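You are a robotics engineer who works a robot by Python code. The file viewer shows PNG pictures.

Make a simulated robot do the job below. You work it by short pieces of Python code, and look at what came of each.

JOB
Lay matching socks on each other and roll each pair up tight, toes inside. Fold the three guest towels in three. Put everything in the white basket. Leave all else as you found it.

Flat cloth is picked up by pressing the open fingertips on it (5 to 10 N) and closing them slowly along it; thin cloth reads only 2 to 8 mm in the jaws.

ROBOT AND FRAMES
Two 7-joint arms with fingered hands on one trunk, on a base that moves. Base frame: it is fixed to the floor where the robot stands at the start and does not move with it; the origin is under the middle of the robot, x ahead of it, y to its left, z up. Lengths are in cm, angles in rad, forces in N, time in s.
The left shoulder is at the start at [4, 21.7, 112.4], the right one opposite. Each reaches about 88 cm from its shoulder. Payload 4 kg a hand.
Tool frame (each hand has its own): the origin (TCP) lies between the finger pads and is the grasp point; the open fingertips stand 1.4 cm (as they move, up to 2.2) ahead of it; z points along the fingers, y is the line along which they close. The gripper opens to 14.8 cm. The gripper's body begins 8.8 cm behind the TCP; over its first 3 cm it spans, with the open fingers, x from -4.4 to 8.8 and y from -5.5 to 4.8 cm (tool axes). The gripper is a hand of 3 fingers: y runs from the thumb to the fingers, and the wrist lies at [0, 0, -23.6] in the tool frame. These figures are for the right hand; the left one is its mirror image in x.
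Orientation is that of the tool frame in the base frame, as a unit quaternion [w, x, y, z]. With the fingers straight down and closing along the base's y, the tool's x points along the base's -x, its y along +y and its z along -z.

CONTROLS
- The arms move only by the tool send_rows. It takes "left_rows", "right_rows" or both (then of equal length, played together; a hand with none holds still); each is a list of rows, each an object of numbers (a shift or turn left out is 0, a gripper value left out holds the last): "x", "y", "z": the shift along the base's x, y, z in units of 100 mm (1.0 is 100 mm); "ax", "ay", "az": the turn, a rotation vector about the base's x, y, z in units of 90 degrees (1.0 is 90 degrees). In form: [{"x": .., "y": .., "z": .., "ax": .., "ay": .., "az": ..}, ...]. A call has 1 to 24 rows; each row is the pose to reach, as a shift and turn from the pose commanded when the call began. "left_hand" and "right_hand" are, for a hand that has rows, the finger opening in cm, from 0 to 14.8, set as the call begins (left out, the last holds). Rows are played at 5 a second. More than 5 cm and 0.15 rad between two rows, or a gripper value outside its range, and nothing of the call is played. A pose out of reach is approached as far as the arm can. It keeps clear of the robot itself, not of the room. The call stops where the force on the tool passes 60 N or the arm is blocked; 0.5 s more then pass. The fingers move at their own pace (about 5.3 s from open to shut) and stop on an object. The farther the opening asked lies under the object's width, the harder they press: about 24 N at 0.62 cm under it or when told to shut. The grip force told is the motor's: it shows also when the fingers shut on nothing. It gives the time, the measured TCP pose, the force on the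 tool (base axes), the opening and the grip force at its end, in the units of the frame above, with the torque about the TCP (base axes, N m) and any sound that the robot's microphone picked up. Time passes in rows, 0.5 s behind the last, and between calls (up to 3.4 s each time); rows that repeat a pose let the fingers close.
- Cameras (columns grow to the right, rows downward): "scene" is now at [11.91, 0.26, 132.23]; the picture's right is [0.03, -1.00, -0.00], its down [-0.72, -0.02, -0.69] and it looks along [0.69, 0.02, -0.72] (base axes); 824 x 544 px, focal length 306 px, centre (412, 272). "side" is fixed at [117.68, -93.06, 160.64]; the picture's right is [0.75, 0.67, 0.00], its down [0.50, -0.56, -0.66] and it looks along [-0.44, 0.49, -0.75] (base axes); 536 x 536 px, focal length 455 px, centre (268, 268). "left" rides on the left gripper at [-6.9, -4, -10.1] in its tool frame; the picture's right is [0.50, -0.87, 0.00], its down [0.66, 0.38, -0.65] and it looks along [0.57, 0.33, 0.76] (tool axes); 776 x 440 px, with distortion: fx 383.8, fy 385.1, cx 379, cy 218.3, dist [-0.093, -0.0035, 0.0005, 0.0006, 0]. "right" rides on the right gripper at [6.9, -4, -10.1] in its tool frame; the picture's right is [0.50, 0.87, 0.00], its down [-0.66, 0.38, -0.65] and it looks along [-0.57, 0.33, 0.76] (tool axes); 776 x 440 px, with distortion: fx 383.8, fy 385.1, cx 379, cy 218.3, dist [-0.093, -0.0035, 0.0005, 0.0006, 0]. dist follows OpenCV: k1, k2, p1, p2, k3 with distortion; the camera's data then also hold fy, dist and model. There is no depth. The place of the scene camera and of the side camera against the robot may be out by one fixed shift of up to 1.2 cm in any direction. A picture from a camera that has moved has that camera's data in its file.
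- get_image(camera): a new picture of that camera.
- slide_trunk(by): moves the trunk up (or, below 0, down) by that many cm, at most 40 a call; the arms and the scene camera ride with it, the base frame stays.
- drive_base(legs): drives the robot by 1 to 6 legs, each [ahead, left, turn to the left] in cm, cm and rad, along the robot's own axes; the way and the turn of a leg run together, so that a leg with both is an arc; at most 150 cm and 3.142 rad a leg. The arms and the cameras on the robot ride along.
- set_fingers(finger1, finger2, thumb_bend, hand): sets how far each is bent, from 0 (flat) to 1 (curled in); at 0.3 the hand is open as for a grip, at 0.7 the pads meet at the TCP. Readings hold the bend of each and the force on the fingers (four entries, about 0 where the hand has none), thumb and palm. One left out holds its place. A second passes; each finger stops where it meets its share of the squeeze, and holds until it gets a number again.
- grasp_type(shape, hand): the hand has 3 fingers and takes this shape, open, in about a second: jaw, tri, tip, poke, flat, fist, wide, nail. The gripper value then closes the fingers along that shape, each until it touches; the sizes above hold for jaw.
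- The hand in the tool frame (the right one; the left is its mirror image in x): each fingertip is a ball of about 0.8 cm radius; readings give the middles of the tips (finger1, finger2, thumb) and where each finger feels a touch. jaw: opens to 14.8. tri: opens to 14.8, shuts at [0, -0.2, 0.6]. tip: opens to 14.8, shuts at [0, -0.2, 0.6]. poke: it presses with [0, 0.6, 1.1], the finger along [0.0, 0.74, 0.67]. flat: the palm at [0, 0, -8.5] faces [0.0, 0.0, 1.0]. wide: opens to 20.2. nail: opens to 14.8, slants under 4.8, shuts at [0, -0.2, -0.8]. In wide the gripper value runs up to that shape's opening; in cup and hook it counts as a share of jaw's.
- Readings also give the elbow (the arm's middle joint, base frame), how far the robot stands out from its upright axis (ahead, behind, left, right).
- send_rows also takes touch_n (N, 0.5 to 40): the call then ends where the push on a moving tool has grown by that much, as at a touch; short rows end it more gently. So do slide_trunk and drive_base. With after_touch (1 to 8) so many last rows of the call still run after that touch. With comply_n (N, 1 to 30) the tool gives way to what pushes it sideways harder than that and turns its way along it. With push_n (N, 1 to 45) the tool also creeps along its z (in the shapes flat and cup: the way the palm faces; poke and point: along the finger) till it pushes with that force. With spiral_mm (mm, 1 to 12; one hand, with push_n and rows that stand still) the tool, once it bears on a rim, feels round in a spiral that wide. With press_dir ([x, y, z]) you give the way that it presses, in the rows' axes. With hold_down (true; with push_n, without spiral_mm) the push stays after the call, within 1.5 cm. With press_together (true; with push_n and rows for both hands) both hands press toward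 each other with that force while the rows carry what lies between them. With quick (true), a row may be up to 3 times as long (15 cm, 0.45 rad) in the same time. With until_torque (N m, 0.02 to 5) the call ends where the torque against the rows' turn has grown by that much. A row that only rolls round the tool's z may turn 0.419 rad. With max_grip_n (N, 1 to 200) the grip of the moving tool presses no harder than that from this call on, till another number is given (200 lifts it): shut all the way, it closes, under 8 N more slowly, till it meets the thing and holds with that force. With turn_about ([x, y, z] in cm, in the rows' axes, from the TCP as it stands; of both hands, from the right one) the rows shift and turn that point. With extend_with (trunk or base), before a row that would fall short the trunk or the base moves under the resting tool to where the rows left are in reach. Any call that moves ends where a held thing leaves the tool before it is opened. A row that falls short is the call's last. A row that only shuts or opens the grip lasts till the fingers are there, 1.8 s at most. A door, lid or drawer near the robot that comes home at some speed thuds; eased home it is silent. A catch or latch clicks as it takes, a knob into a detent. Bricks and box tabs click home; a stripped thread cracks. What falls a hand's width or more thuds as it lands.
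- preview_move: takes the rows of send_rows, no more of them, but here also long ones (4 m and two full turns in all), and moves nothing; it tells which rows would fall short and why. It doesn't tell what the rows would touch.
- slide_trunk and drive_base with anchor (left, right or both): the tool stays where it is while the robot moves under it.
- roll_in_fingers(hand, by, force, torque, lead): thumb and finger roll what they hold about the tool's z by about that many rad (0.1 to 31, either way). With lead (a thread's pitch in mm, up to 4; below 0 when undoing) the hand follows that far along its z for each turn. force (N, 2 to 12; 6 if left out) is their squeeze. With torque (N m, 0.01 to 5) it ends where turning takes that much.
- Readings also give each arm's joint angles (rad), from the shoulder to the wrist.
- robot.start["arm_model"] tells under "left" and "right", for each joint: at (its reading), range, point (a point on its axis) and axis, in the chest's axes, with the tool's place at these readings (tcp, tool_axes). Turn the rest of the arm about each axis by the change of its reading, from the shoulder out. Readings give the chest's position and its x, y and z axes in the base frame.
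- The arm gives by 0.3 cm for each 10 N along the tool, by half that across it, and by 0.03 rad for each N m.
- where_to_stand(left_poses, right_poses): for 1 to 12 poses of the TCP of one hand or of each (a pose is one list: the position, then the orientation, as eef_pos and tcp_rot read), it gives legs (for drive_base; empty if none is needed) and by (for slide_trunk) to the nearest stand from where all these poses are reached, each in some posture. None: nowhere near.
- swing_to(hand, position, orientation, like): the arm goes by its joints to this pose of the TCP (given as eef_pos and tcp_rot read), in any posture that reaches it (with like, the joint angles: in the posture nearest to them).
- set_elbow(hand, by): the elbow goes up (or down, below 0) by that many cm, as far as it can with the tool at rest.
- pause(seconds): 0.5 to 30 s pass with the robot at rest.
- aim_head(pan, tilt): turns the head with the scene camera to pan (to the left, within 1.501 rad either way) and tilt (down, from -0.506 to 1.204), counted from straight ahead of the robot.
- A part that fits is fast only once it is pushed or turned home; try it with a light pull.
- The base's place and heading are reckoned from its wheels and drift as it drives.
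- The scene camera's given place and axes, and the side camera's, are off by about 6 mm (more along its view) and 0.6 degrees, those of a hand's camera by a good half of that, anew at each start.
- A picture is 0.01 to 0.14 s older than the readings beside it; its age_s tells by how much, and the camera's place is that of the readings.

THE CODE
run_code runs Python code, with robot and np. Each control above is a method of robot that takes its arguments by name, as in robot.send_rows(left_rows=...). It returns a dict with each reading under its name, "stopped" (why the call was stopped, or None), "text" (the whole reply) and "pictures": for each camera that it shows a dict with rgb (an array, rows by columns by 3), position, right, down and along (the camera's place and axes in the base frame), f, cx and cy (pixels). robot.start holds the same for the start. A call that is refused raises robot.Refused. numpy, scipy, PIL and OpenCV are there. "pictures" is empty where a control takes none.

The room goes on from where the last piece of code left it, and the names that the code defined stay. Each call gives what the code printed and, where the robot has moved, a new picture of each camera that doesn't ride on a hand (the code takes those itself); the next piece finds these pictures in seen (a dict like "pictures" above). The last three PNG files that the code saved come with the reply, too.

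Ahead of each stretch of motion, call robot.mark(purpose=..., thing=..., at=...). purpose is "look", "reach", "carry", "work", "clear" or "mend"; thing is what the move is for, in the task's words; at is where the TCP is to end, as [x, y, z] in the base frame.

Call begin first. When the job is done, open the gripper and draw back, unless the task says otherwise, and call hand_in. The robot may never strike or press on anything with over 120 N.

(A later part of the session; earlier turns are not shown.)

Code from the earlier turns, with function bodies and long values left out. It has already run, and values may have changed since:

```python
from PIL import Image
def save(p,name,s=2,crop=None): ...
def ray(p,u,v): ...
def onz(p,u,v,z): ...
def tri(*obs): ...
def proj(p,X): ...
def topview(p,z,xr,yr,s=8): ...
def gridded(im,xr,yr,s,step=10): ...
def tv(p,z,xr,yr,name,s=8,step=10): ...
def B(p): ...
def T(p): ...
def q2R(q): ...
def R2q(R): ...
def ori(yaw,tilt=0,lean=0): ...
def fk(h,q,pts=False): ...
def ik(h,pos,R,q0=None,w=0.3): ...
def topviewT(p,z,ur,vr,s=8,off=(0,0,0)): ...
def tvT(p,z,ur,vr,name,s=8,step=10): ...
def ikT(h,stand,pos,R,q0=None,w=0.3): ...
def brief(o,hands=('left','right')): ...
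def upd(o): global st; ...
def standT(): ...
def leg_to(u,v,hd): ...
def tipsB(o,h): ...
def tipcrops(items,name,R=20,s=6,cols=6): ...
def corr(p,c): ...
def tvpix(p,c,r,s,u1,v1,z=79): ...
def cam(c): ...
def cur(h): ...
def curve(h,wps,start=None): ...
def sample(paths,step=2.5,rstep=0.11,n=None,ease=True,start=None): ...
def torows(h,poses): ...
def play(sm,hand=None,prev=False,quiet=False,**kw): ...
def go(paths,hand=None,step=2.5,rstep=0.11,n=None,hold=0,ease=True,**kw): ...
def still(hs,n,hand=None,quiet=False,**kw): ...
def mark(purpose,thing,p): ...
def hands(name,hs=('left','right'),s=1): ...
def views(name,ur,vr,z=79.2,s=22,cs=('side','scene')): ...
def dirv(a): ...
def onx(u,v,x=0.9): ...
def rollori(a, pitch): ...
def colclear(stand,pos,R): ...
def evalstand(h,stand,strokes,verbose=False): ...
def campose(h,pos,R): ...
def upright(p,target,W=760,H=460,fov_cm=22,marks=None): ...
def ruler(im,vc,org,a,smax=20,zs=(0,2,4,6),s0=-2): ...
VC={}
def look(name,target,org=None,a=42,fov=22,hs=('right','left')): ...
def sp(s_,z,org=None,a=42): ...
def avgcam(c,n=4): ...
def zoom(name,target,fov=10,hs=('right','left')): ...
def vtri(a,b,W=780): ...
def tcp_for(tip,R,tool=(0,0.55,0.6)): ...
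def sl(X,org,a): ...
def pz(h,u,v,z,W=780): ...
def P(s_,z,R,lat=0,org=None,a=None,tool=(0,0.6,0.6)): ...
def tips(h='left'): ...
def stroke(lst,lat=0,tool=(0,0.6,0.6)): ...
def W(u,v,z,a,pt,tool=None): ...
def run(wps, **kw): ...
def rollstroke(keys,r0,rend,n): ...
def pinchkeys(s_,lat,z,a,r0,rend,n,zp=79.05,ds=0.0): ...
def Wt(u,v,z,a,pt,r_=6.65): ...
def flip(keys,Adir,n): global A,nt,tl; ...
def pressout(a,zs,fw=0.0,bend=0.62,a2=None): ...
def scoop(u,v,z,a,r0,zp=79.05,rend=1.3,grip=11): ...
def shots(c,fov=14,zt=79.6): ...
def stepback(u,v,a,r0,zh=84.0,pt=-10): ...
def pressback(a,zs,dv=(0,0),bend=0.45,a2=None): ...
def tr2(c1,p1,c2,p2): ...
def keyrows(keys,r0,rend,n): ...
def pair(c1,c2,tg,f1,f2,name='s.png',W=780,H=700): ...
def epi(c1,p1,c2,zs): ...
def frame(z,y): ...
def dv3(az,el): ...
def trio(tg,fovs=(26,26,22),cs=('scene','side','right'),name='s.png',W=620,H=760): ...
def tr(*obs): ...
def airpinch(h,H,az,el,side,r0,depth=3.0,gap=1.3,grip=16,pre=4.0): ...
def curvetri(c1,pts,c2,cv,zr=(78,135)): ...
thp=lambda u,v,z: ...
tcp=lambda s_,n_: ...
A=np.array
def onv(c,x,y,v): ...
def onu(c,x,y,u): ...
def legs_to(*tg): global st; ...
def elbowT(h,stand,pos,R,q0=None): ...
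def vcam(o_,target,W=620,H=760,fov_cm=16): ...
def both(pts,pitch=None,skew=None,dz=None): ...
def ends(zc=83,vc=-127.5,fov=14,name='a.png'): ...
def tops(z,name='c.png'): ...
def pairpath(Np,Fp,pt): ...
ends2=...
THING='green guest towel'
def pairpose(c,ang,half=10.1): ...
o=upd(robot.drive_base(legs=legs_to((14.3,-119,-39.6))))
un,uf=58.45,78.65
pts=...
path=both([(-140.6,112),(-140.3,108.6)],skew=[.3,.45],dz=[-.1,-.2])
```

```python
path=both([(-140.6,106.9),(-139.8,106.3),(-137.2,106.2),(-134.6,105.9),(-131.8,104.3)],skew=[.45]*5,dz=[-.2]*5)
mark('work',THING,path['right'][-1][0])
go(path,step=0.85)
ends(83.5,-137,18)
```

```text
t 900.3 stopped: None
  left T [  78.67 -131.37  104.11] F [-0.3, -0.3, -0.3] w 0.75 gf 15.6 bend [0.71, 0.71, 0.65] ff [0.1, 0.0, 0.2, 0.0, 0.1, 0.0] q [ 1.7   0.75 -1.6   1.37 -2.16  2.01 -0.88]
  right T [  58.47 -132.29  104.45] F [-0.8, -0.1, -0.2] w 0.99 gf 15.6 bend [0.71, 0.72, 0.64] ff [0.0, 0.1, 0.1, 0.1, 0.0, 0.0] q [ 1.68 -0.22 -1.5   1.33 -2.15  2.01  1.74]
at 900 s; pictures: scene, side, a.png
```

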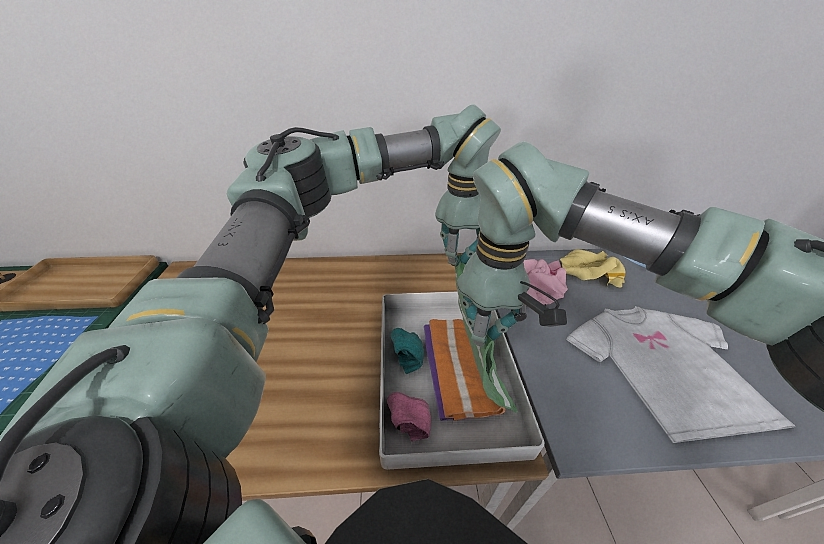

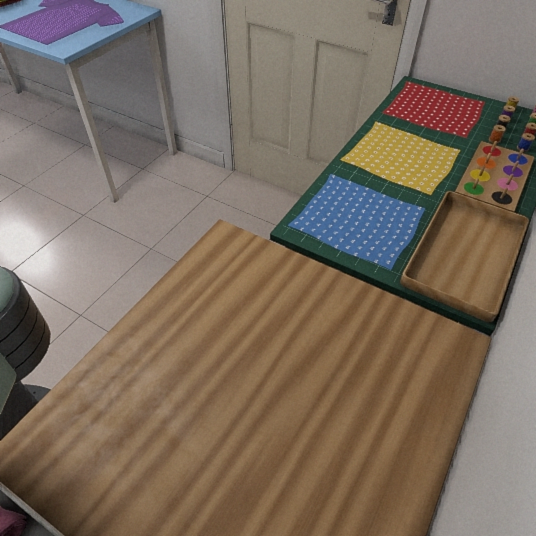

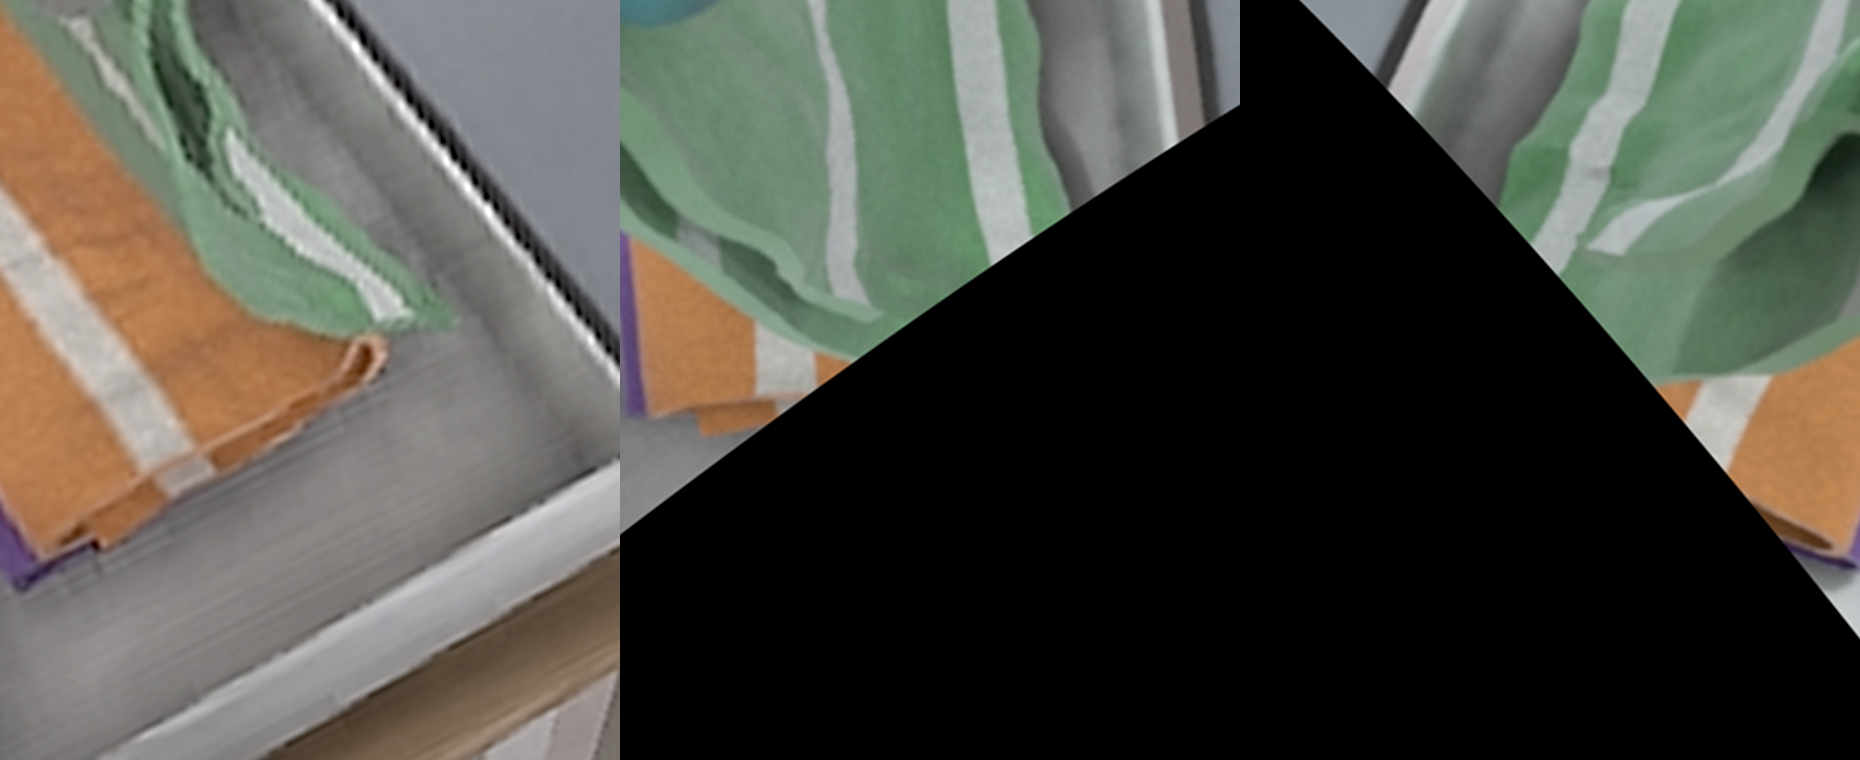

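```python
for z in (81.5,82.3): print(z,[T(onz(VC['scene'],x,y,z)).round(1) for x,y in ((455,322),(395,318),(385,345),(340,205),(240,128))])
print([T(onz(VC['right'],x-620,y,81.8)).round(1) for x,y in ((1068,215),(1040,130),(1035,30))])
print([T(onz(VC['left'],x-1240,y,81.8)).round(1) for x,y in ((1502,205),(1512,150),(1575,60))])
print('flap near',tr(('scene',250,215),('right',884-620,318)))
tops(82)
```

```text
81.5 [array([  56.9, -142.4,   81.5]), array([  57.9, -140.9,   81.5]), array([  57.3, -140.2,   81.5]), array([  62.3, -141.6,   81.5]), array([  66.5, -140.4,   81.5])]
82.3 [array([  56.5, -142.1,   82.3]), array([  57.5, -140.6,   82.3]), array([  56.9, -139.9,   82.3]), array([  61.9, -141.3,   82.3]), array([  66. , -140.1,   82.3])]
[array([  61.6, -141.7,   81.8]), array([  64.5, -141.1,   81.8]), array([  67.9, -141.2,   81.8])]
[array([  75.9, -140.7,   81.8]), array([  74.1, -141.2,   81.8]), array([  70.4, -140.6,   81.8])]
flap near (array([  56.67, -135.77,   92.66]), array([0.38, 0.38]))
at 900 s; pictures: c.png
```

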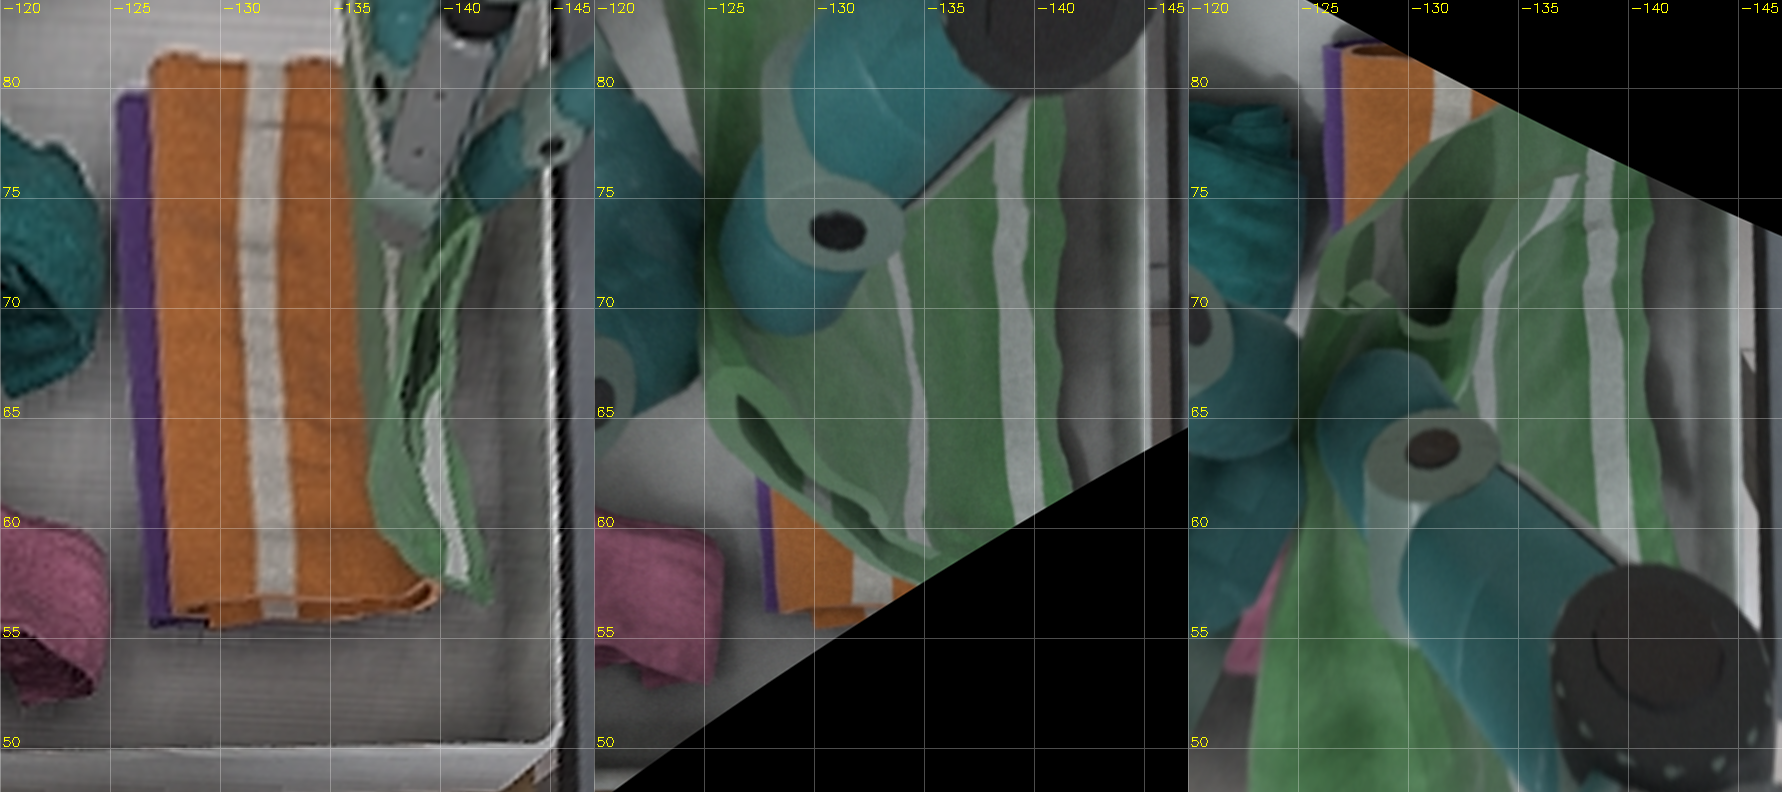

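```python
path=both([(-129.2,104.2),(-127.2,102.2),(-125.9,98.8),(-125.2,96.2)],skew=[0.1,0.2,0.4,0.45],dz=[-.3,-.3,-.25,-.2])
mark('work',THING,path['right'][-1][0])
go(path,step=0.85)
ends(85,-130,18)
tops(82.5)
```

```text
t 904.1 stopped: None
  left T [  78.63 -124.77   95.95] F [-0.7, 0.6, -0.3] w 0.75 gf 15.8 bend [0.71, 0.71, 0.65] ff [0.1, 0.0, 0.0, 0.0, 0.0, 0.0] q [ 1.52  0.93 -1.56  1.53 -2.2   1.87 -0.82]
  right T [  58.39 -125.56   96.39] F [-0.8, -0.4, -0.2] w 0.99 gf 15.8 bend [0.71, 0.72, 0.64] ff [0.0, 0.1, 0.0, 0.0, 0.0, 0.1] q [ 1.51 -0.36 -1.56  1.3  -2.26  1.92  1.87]
at 904 s; pictures: scene, side, a.png, c.png
```

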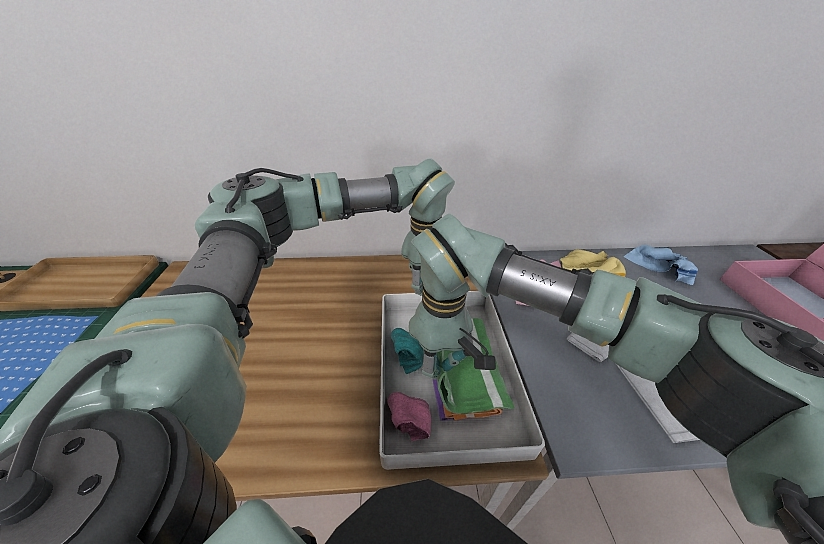

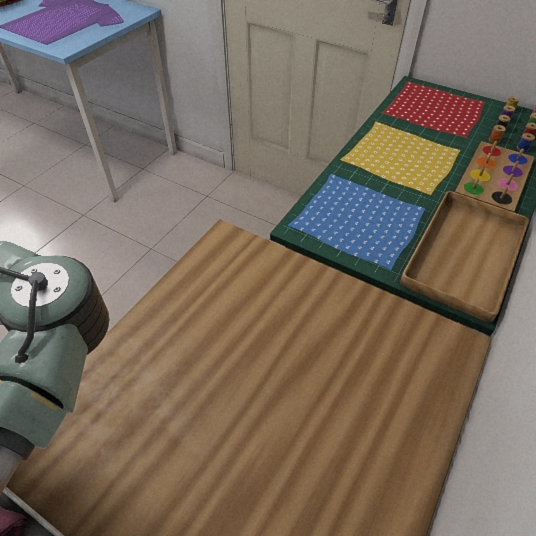

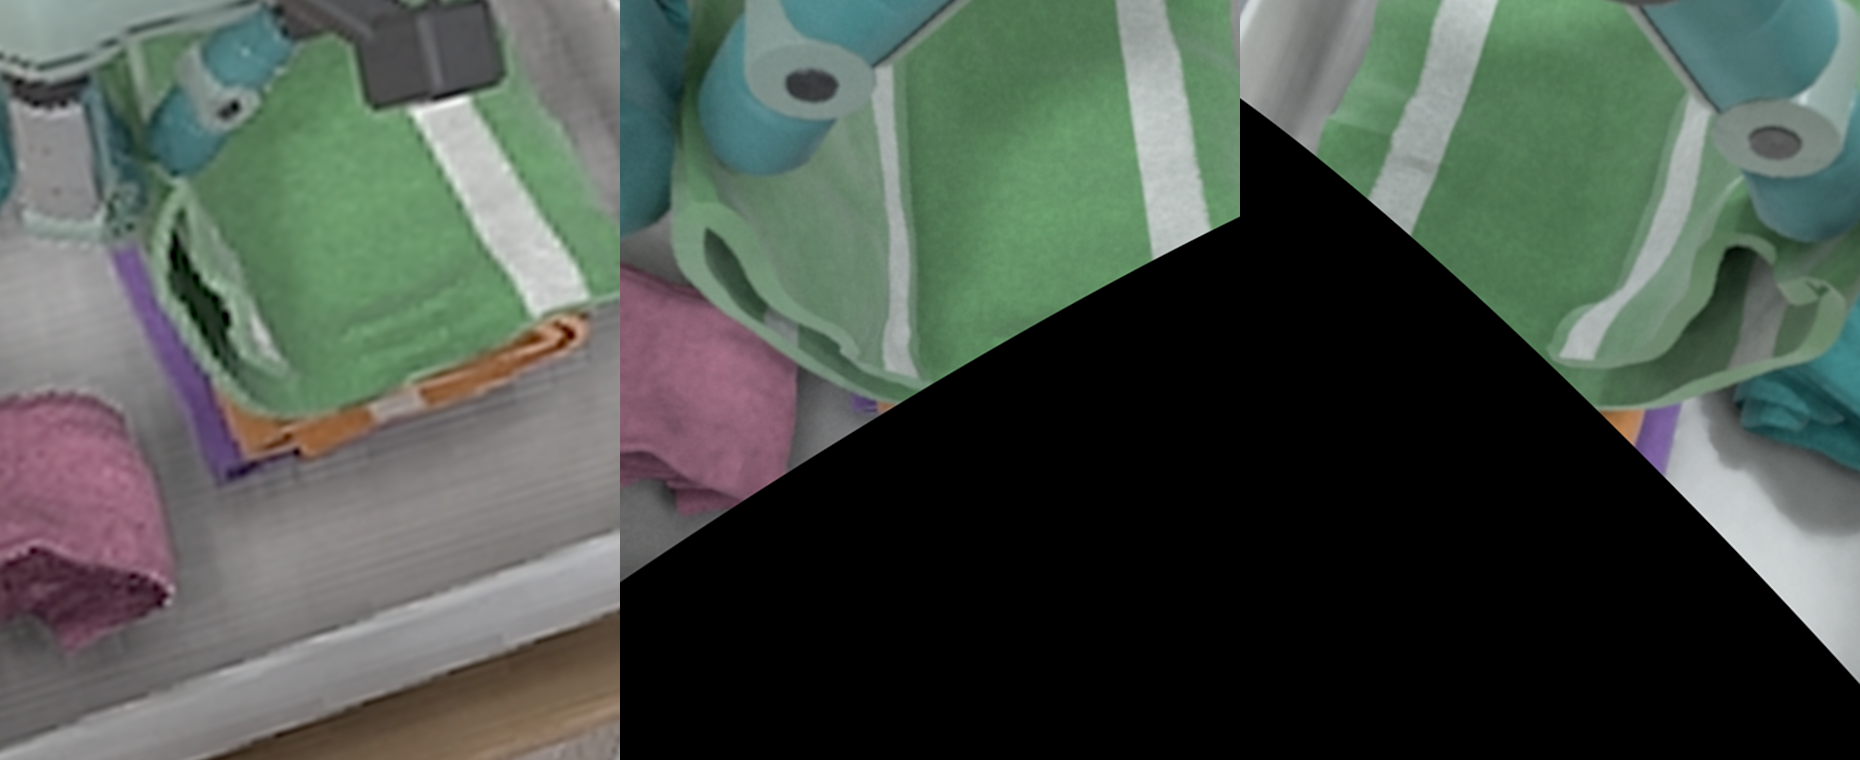

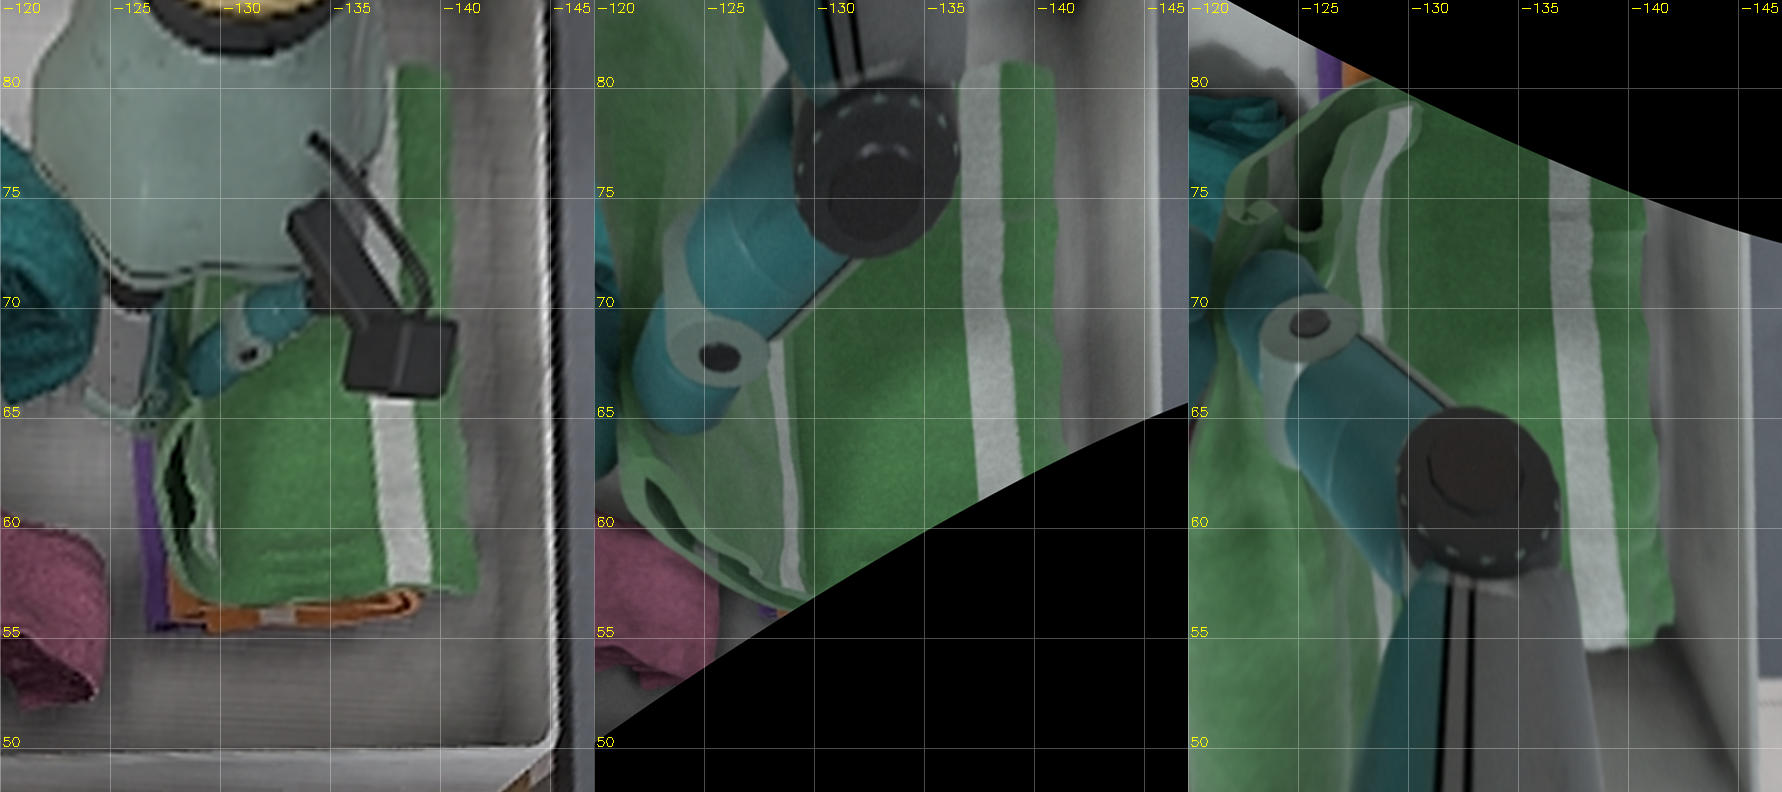

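```python
print('flap near',tr(('scene',290,375),('right',920-620,378)), onu(VC['right'],920-620,378,56.4))
print('bottom near edge',[onu(VC['scene'],x,y,56.5) for x,y in ((540,318),(420,375),(330,412),(270,412),(220,375),(175,300),(155,240))])
print('flap far',onu(VC['left'],1548-1240,352,80.6),onu(VC['left'],1548-1240,352,80.0))
print('long far edge',[onu(VC['left'],x-1240,y,80.8) for x,y in ((1610,405),(1700,405),(1780,375),(1840,330))])
print('flap hem',curvetri('right',[(918-620,330),(912-620,250),(908-620,150),(905-620,70)],'left',[(1548-1240,352),(1600-1240,290),(1635-1240,240),(1660-1240,160),(1680-1240,90)],zr=(80,92)))
Image.fromarray(np.hstack([tvT(avgcam(c),84.5,(52,84),(-140,-120),None,28,2) for c in ('scene','right','left')])).save('c.png')
```

```text
flap near (array([  56.52, -129.58,   85.35]), array([0.16, 0.16])) [  56.4 -129.7   85.5]
bottom near edge [array([  56.5, -137.3,   84.2]), array([  56.5, -133.5,   83. ]), array([  56.5, -130.7,   82.4]), array([  56.5, -128.8,   83.7]), array([  56.5, -127.3,   86.9]), array([  56.5, -126.3,   91.8]), array([  56.5, -125.9,   95. ])]
flap far [  80.6 -130.1   87.7] [  80.  -130.3   85.5]
long far edge [array([  80.8, -128.1,   85. ]), array([  80.8, -126.1,   88.2]), array([  80.8, -125.3,   92.1]), array([  80.8, -125.2,   95. ])]
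flap hem [([59.4, -129.5, 80.0], 148.7), ([62.6, -129.3, 80.0], 85.5), ([66.6, -129.1, 80.1], 6.8), ([68.4, -129.0, 82.5], 6.5)]
at 904 s; pictures: c.png
```

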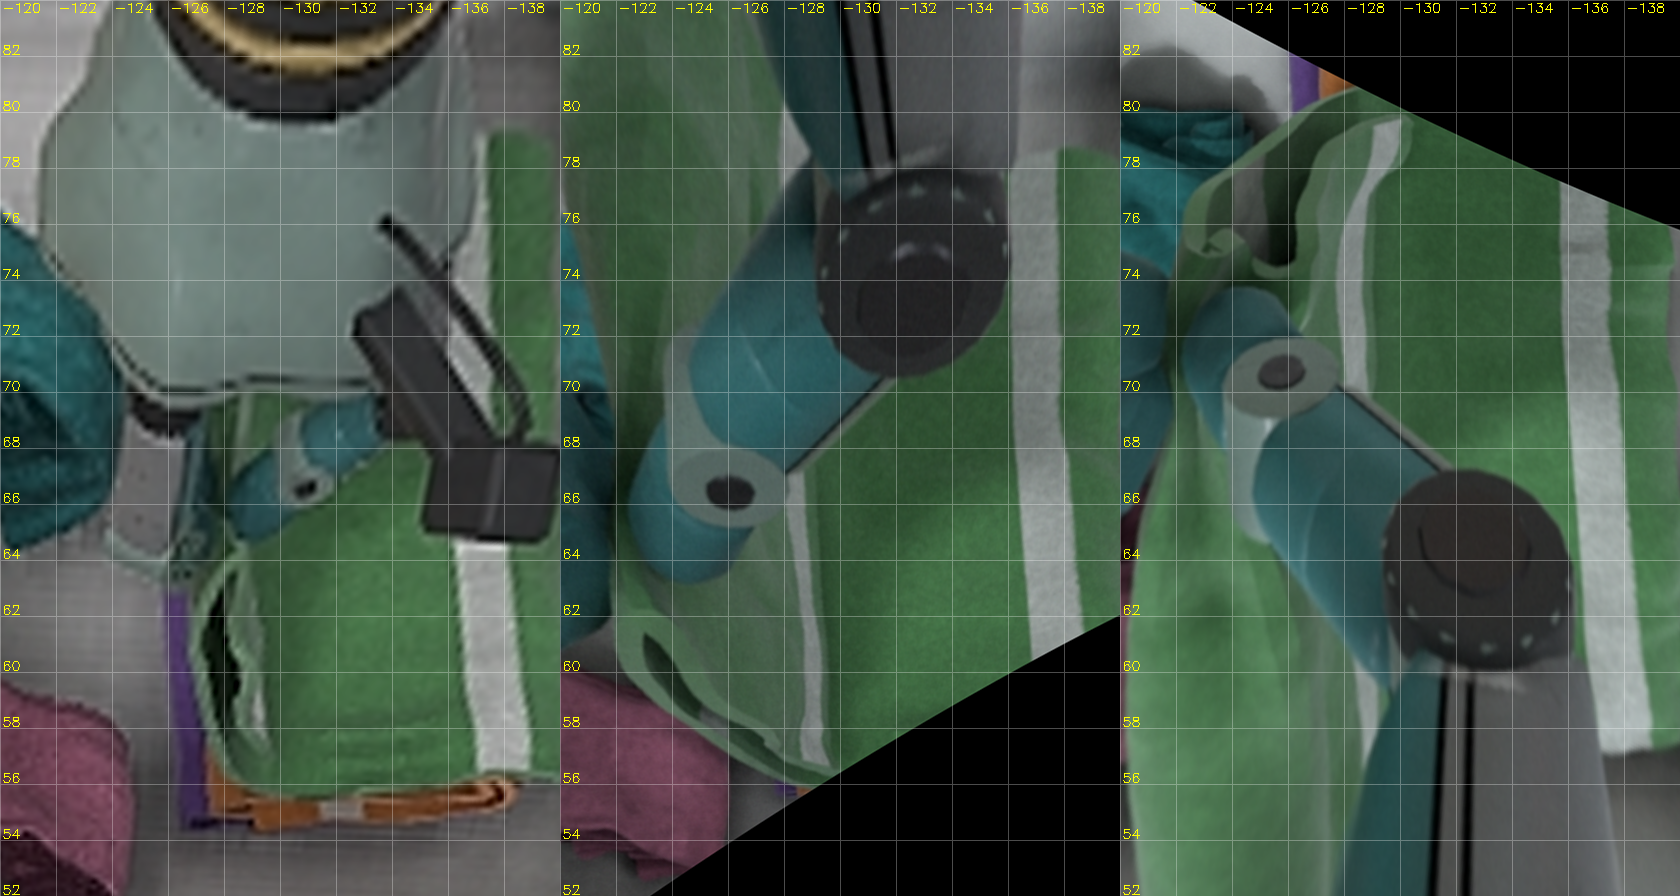

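```python
path={'left':[(A([uf,-124.9,93.5]),rollori(272.5,0))],'right':[(A([un,-126.1,93.9]),rollori(272.5,0))]}
mark('work',THING,path['right'][-1][0])
go(path,step=0.7)
ends(84.5,-129,14)
Image.fromarray(np.hstack([tvT(avgcam(c),83,(52,84),(-140,-120),None,28,2) for c in ('scene','right','left')])).save('c.png')
```

```text
t 906.0 stopped: None
  left T [  78.61 -124.85   93.52] F [-0.6, -0.1, 0.2] w 0.75 gf 16.2 bend [0.71, 0.71, 0.65] ff [0.0, 0.0, 0.0, 0.1, 0.0, 0.1] q [ 1.47  0.92 -1.55  1.53 -2.21  1.81 -0.8 ]
  right T [  58.41 -126.09   93.92] F [-0.5, -0.2, 0.5] w 0.99 gf 16.3 bend [0.71, 0.72, 0.64] ff [0.0, 0.1, 0.1, 0.1, 0.1, 0.1] q [ 1.47 -0.36 -1.6   1.29 -2.27  1.88  1.88]
at 906 s; pictures: scene, side, a.png, c.png
```

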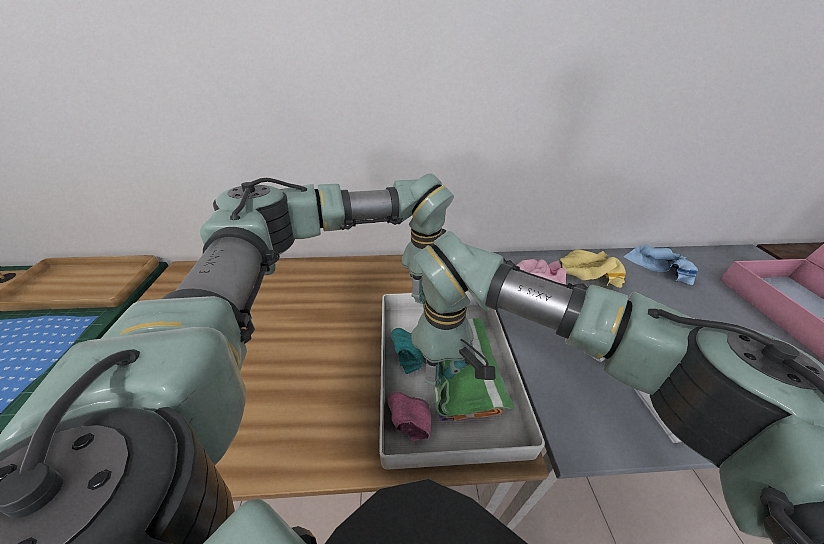

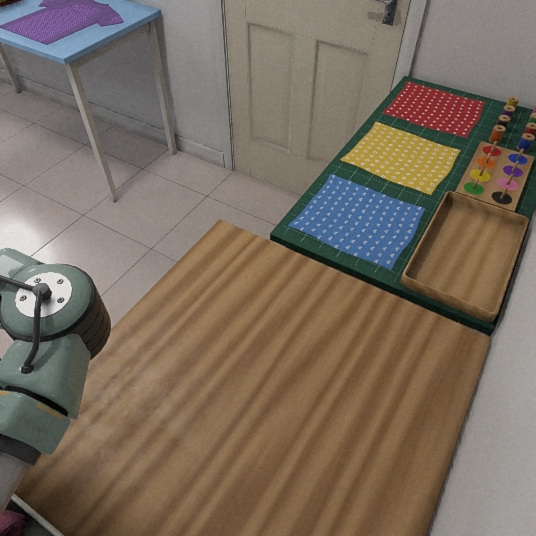

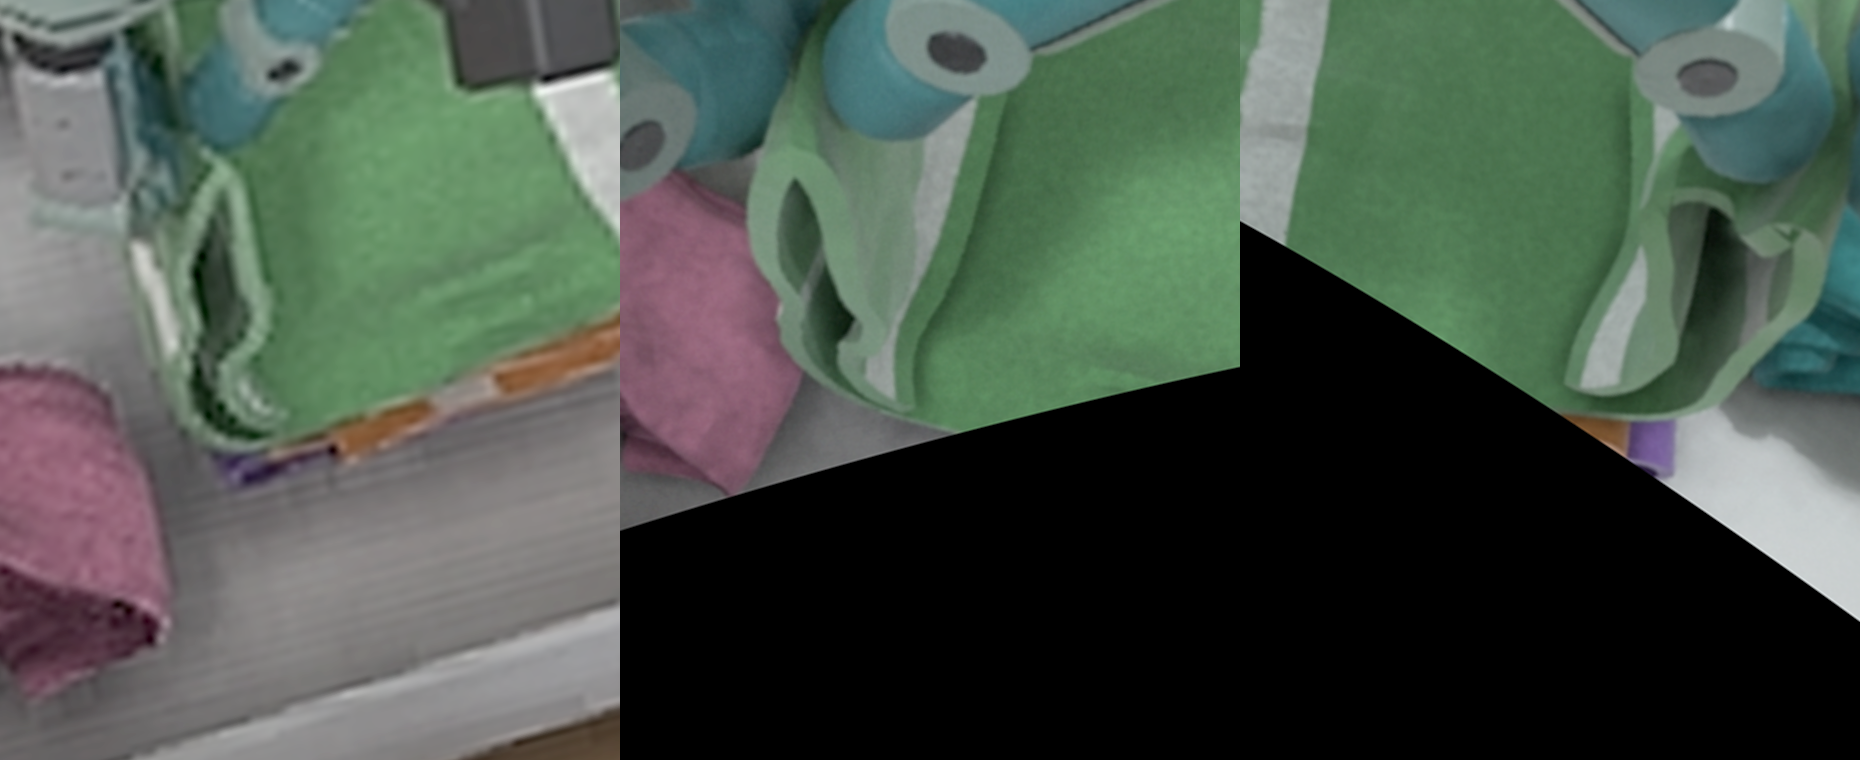

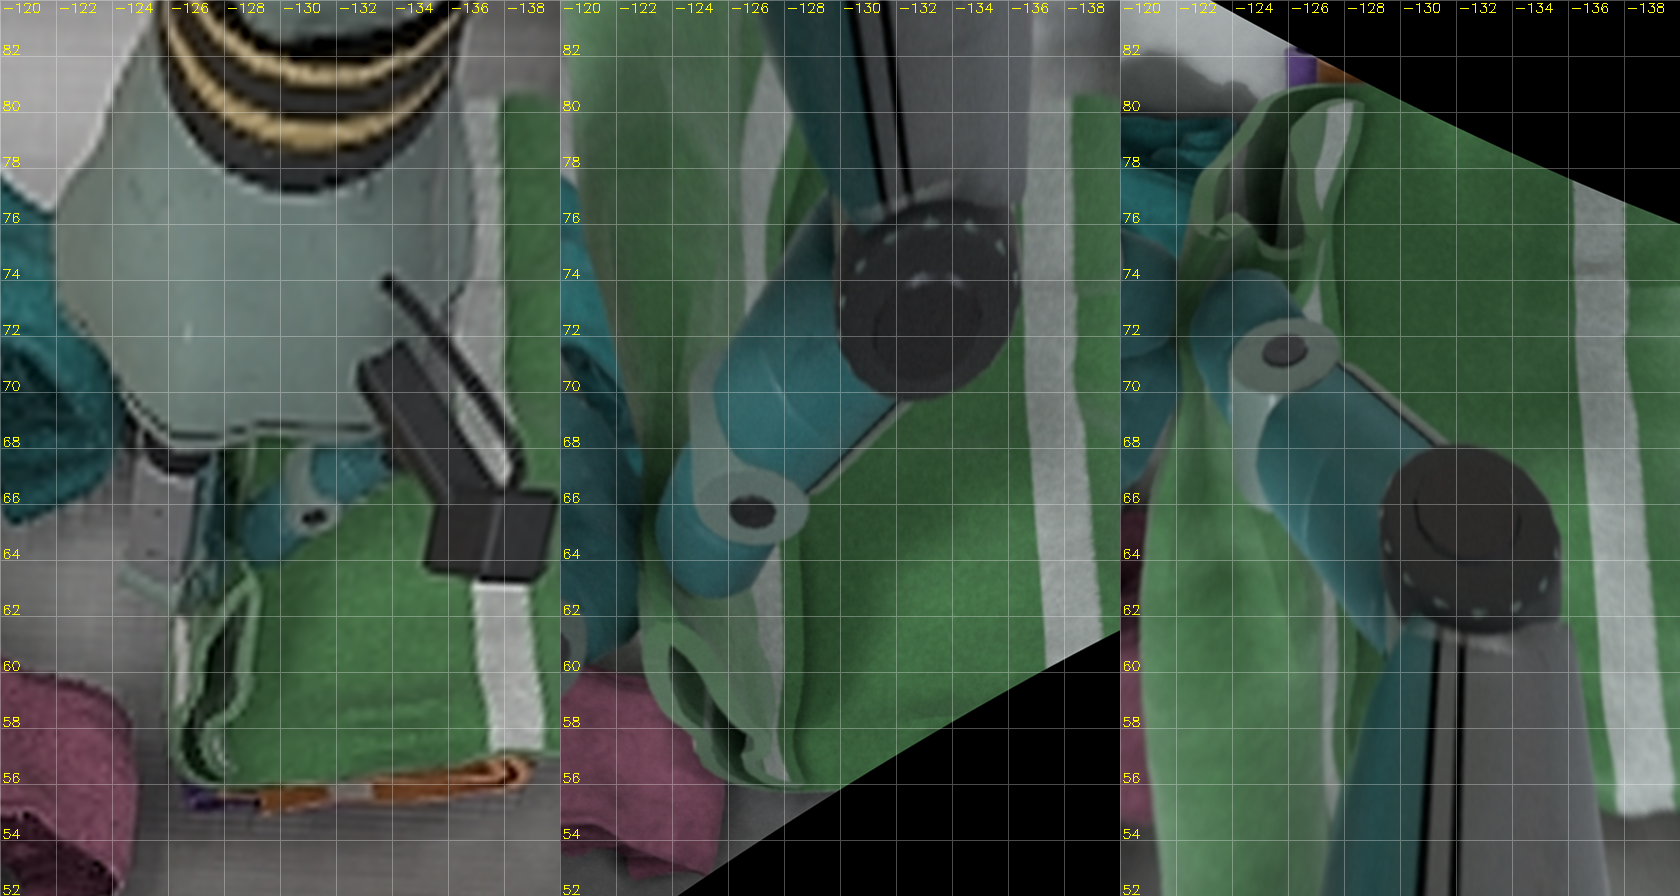

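```python
Np=[(-128.9,94.5),(-132.8,93.8),(-136.8,91.3),(-138.7,87.9),(-139.2,85.8)]
Fp=[(-127.6,94.0),(-131.4,93.3),(-135.6,90.9),(-137.8,87.8),(-138.4,85.7)]
path=pairpath(Np,Fp,[3,8,12,9,4])
r=go(path,prev=True,step=0.9)
if 'every row is in reach' in r['text']:
    mark('work',THING,path['right'][-1][0])
    go(path,step=0.9)
    ends2(83)
    tops(83.5)
```

```text
22 rows; every row is in reach
left fingertips at the last pose, as now bent (base frame): [[102.9, -121.5, 85.1], [101.9, -121.7, 85.2], [102.9, -123.2, 85.1]]
right fingertips at the last pose, as now bent (base frame): [[82.2, -126.2, 85.4], [83.3, -126.2, 85.4], [83.3, -127.9, 85.2]]
t 910.9 stopped: None
  left T [  78.67 -138.47   85.64] F [-1.1, 0.8, 0.1] w 0.75 gf 15.9 bend [0.71, 0.71, 0.65] ff [0.0, 0.0, 0.1, 0.1, 0.1, 0.0] q [ 1.37  0.45 -1.6   0.95 -2.21  1.74 -0.85]
  right T [  58.46 -139.21   85.8 ] F [-0.3, 0.3, -0.1] w 0.99 gf 16.2 bend [0.71, 0.72, 0.64] ff [0.0, 0.0, 0.0, 0.0, 0.1, 0.0] q [ 1.33 -0.08 -1.62  1.27 -2.26  1.71  1.68]
at 911 s; pictures: scene, side, a.png, c.png
```

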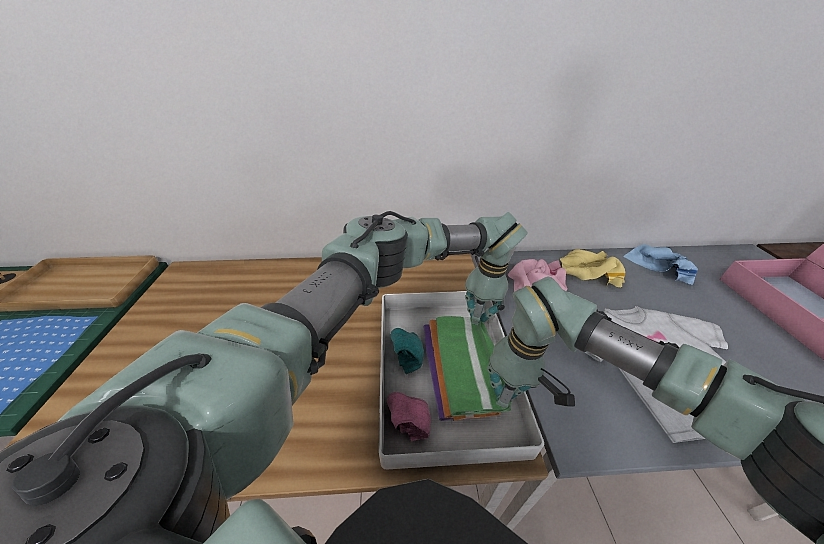

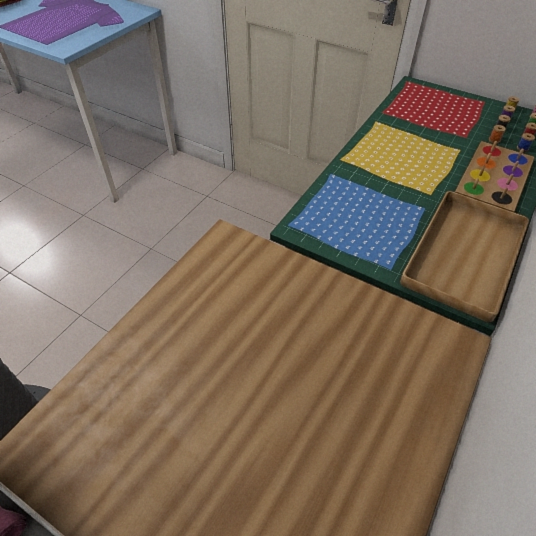

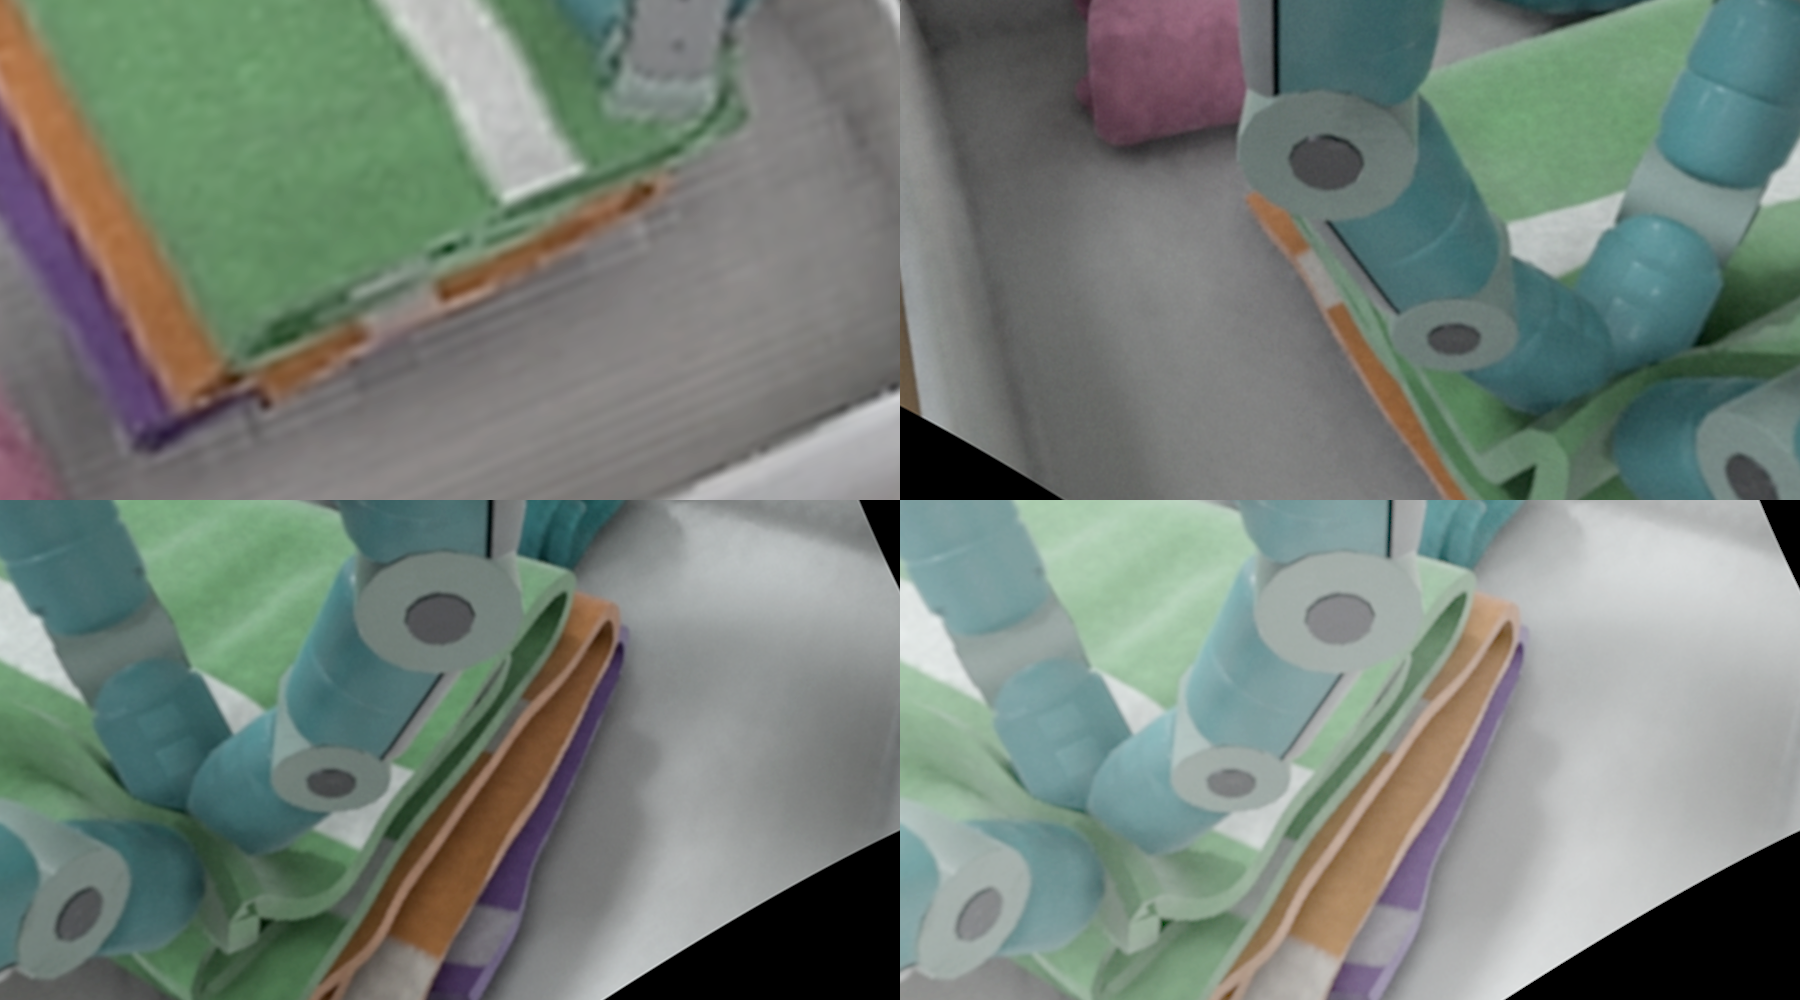

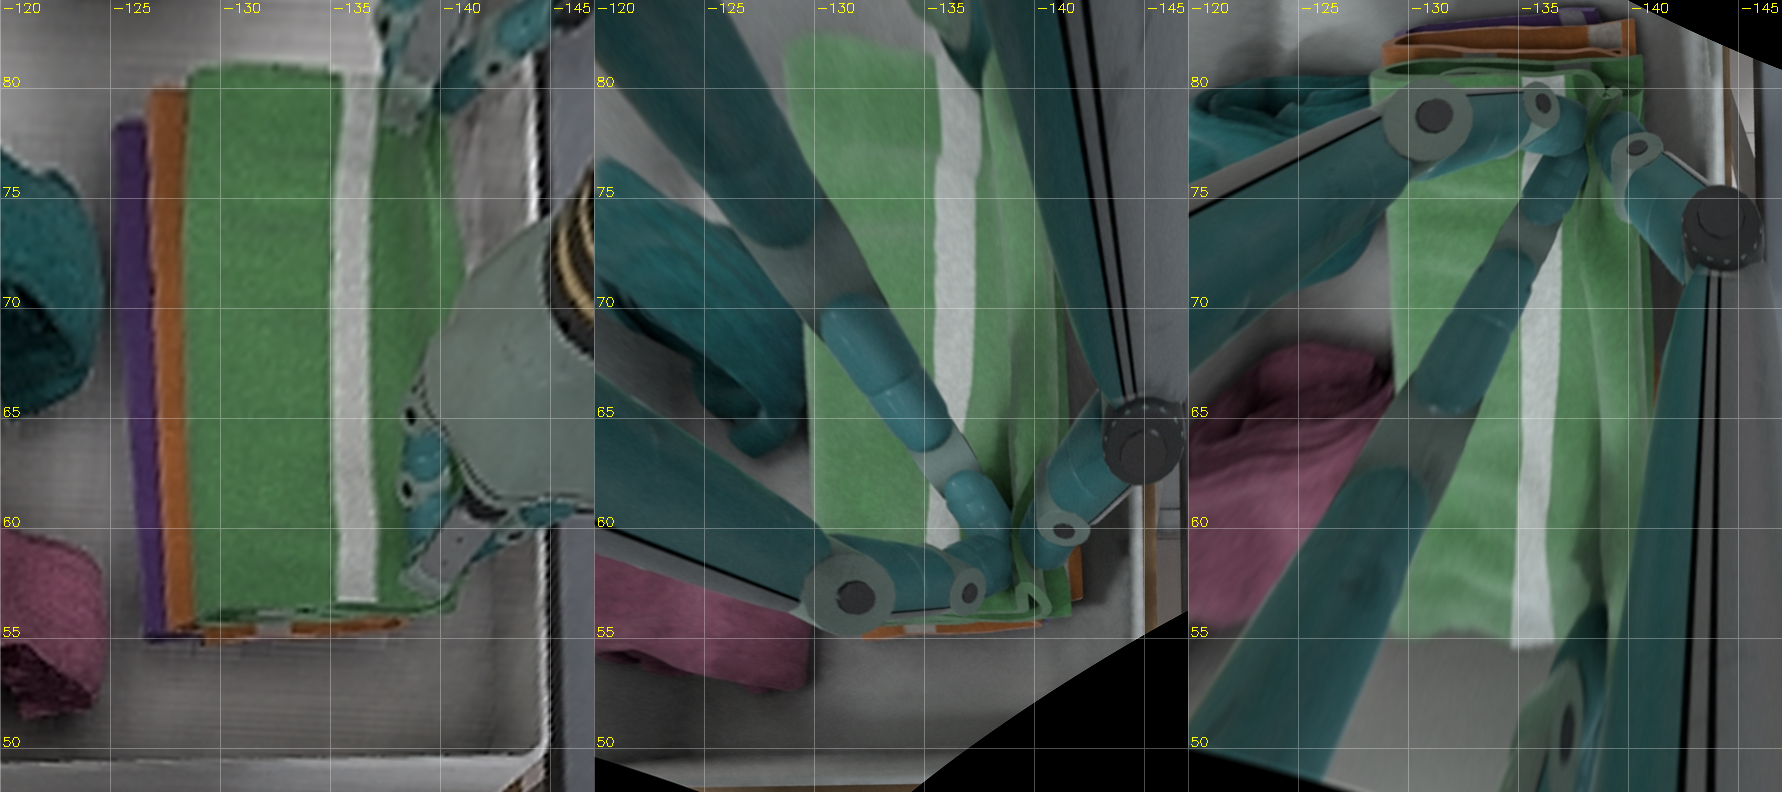

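```python
path=pairpath([(-138.3,85.3),(-138.0,84.8)],[(-137.5,85.2),(-137.2,84.7)],[10,10])
mark('work',THING,path['right'][-1][0])
o=go(path,step=0.45,rstep=0.04,touch_n=4)
ends2(83)
tops(83.5)
```

```text
t 912.5 stopped: None
  left T [  78.68 -137.2    84.77] F [-0.2, 0.2, 1.0] w 0.75 gf 16.9 bend [0.71, 0.71, 0.65] ff [0.1, 0.1, 0.0, 0.0, 0.0, 0.0] q [ 1.38  0.4  -1.66  0.87 -2.22  1.8  -0.9 ]
  right T [  58.51 -138.05   84.83] F [-0.6, -0.8, 0.9] w 1.02 gf 16.3 bend [0.71, 0.72, 0.64] ff [0.1, 0.1, 0.1, 0.0, 0.0, 0.0] q [ 1.27 -0.06 -1.57  1.25 -2.22  1.66  1.63]
at 913 s; pictures: scene, side, a.png, c.png
```

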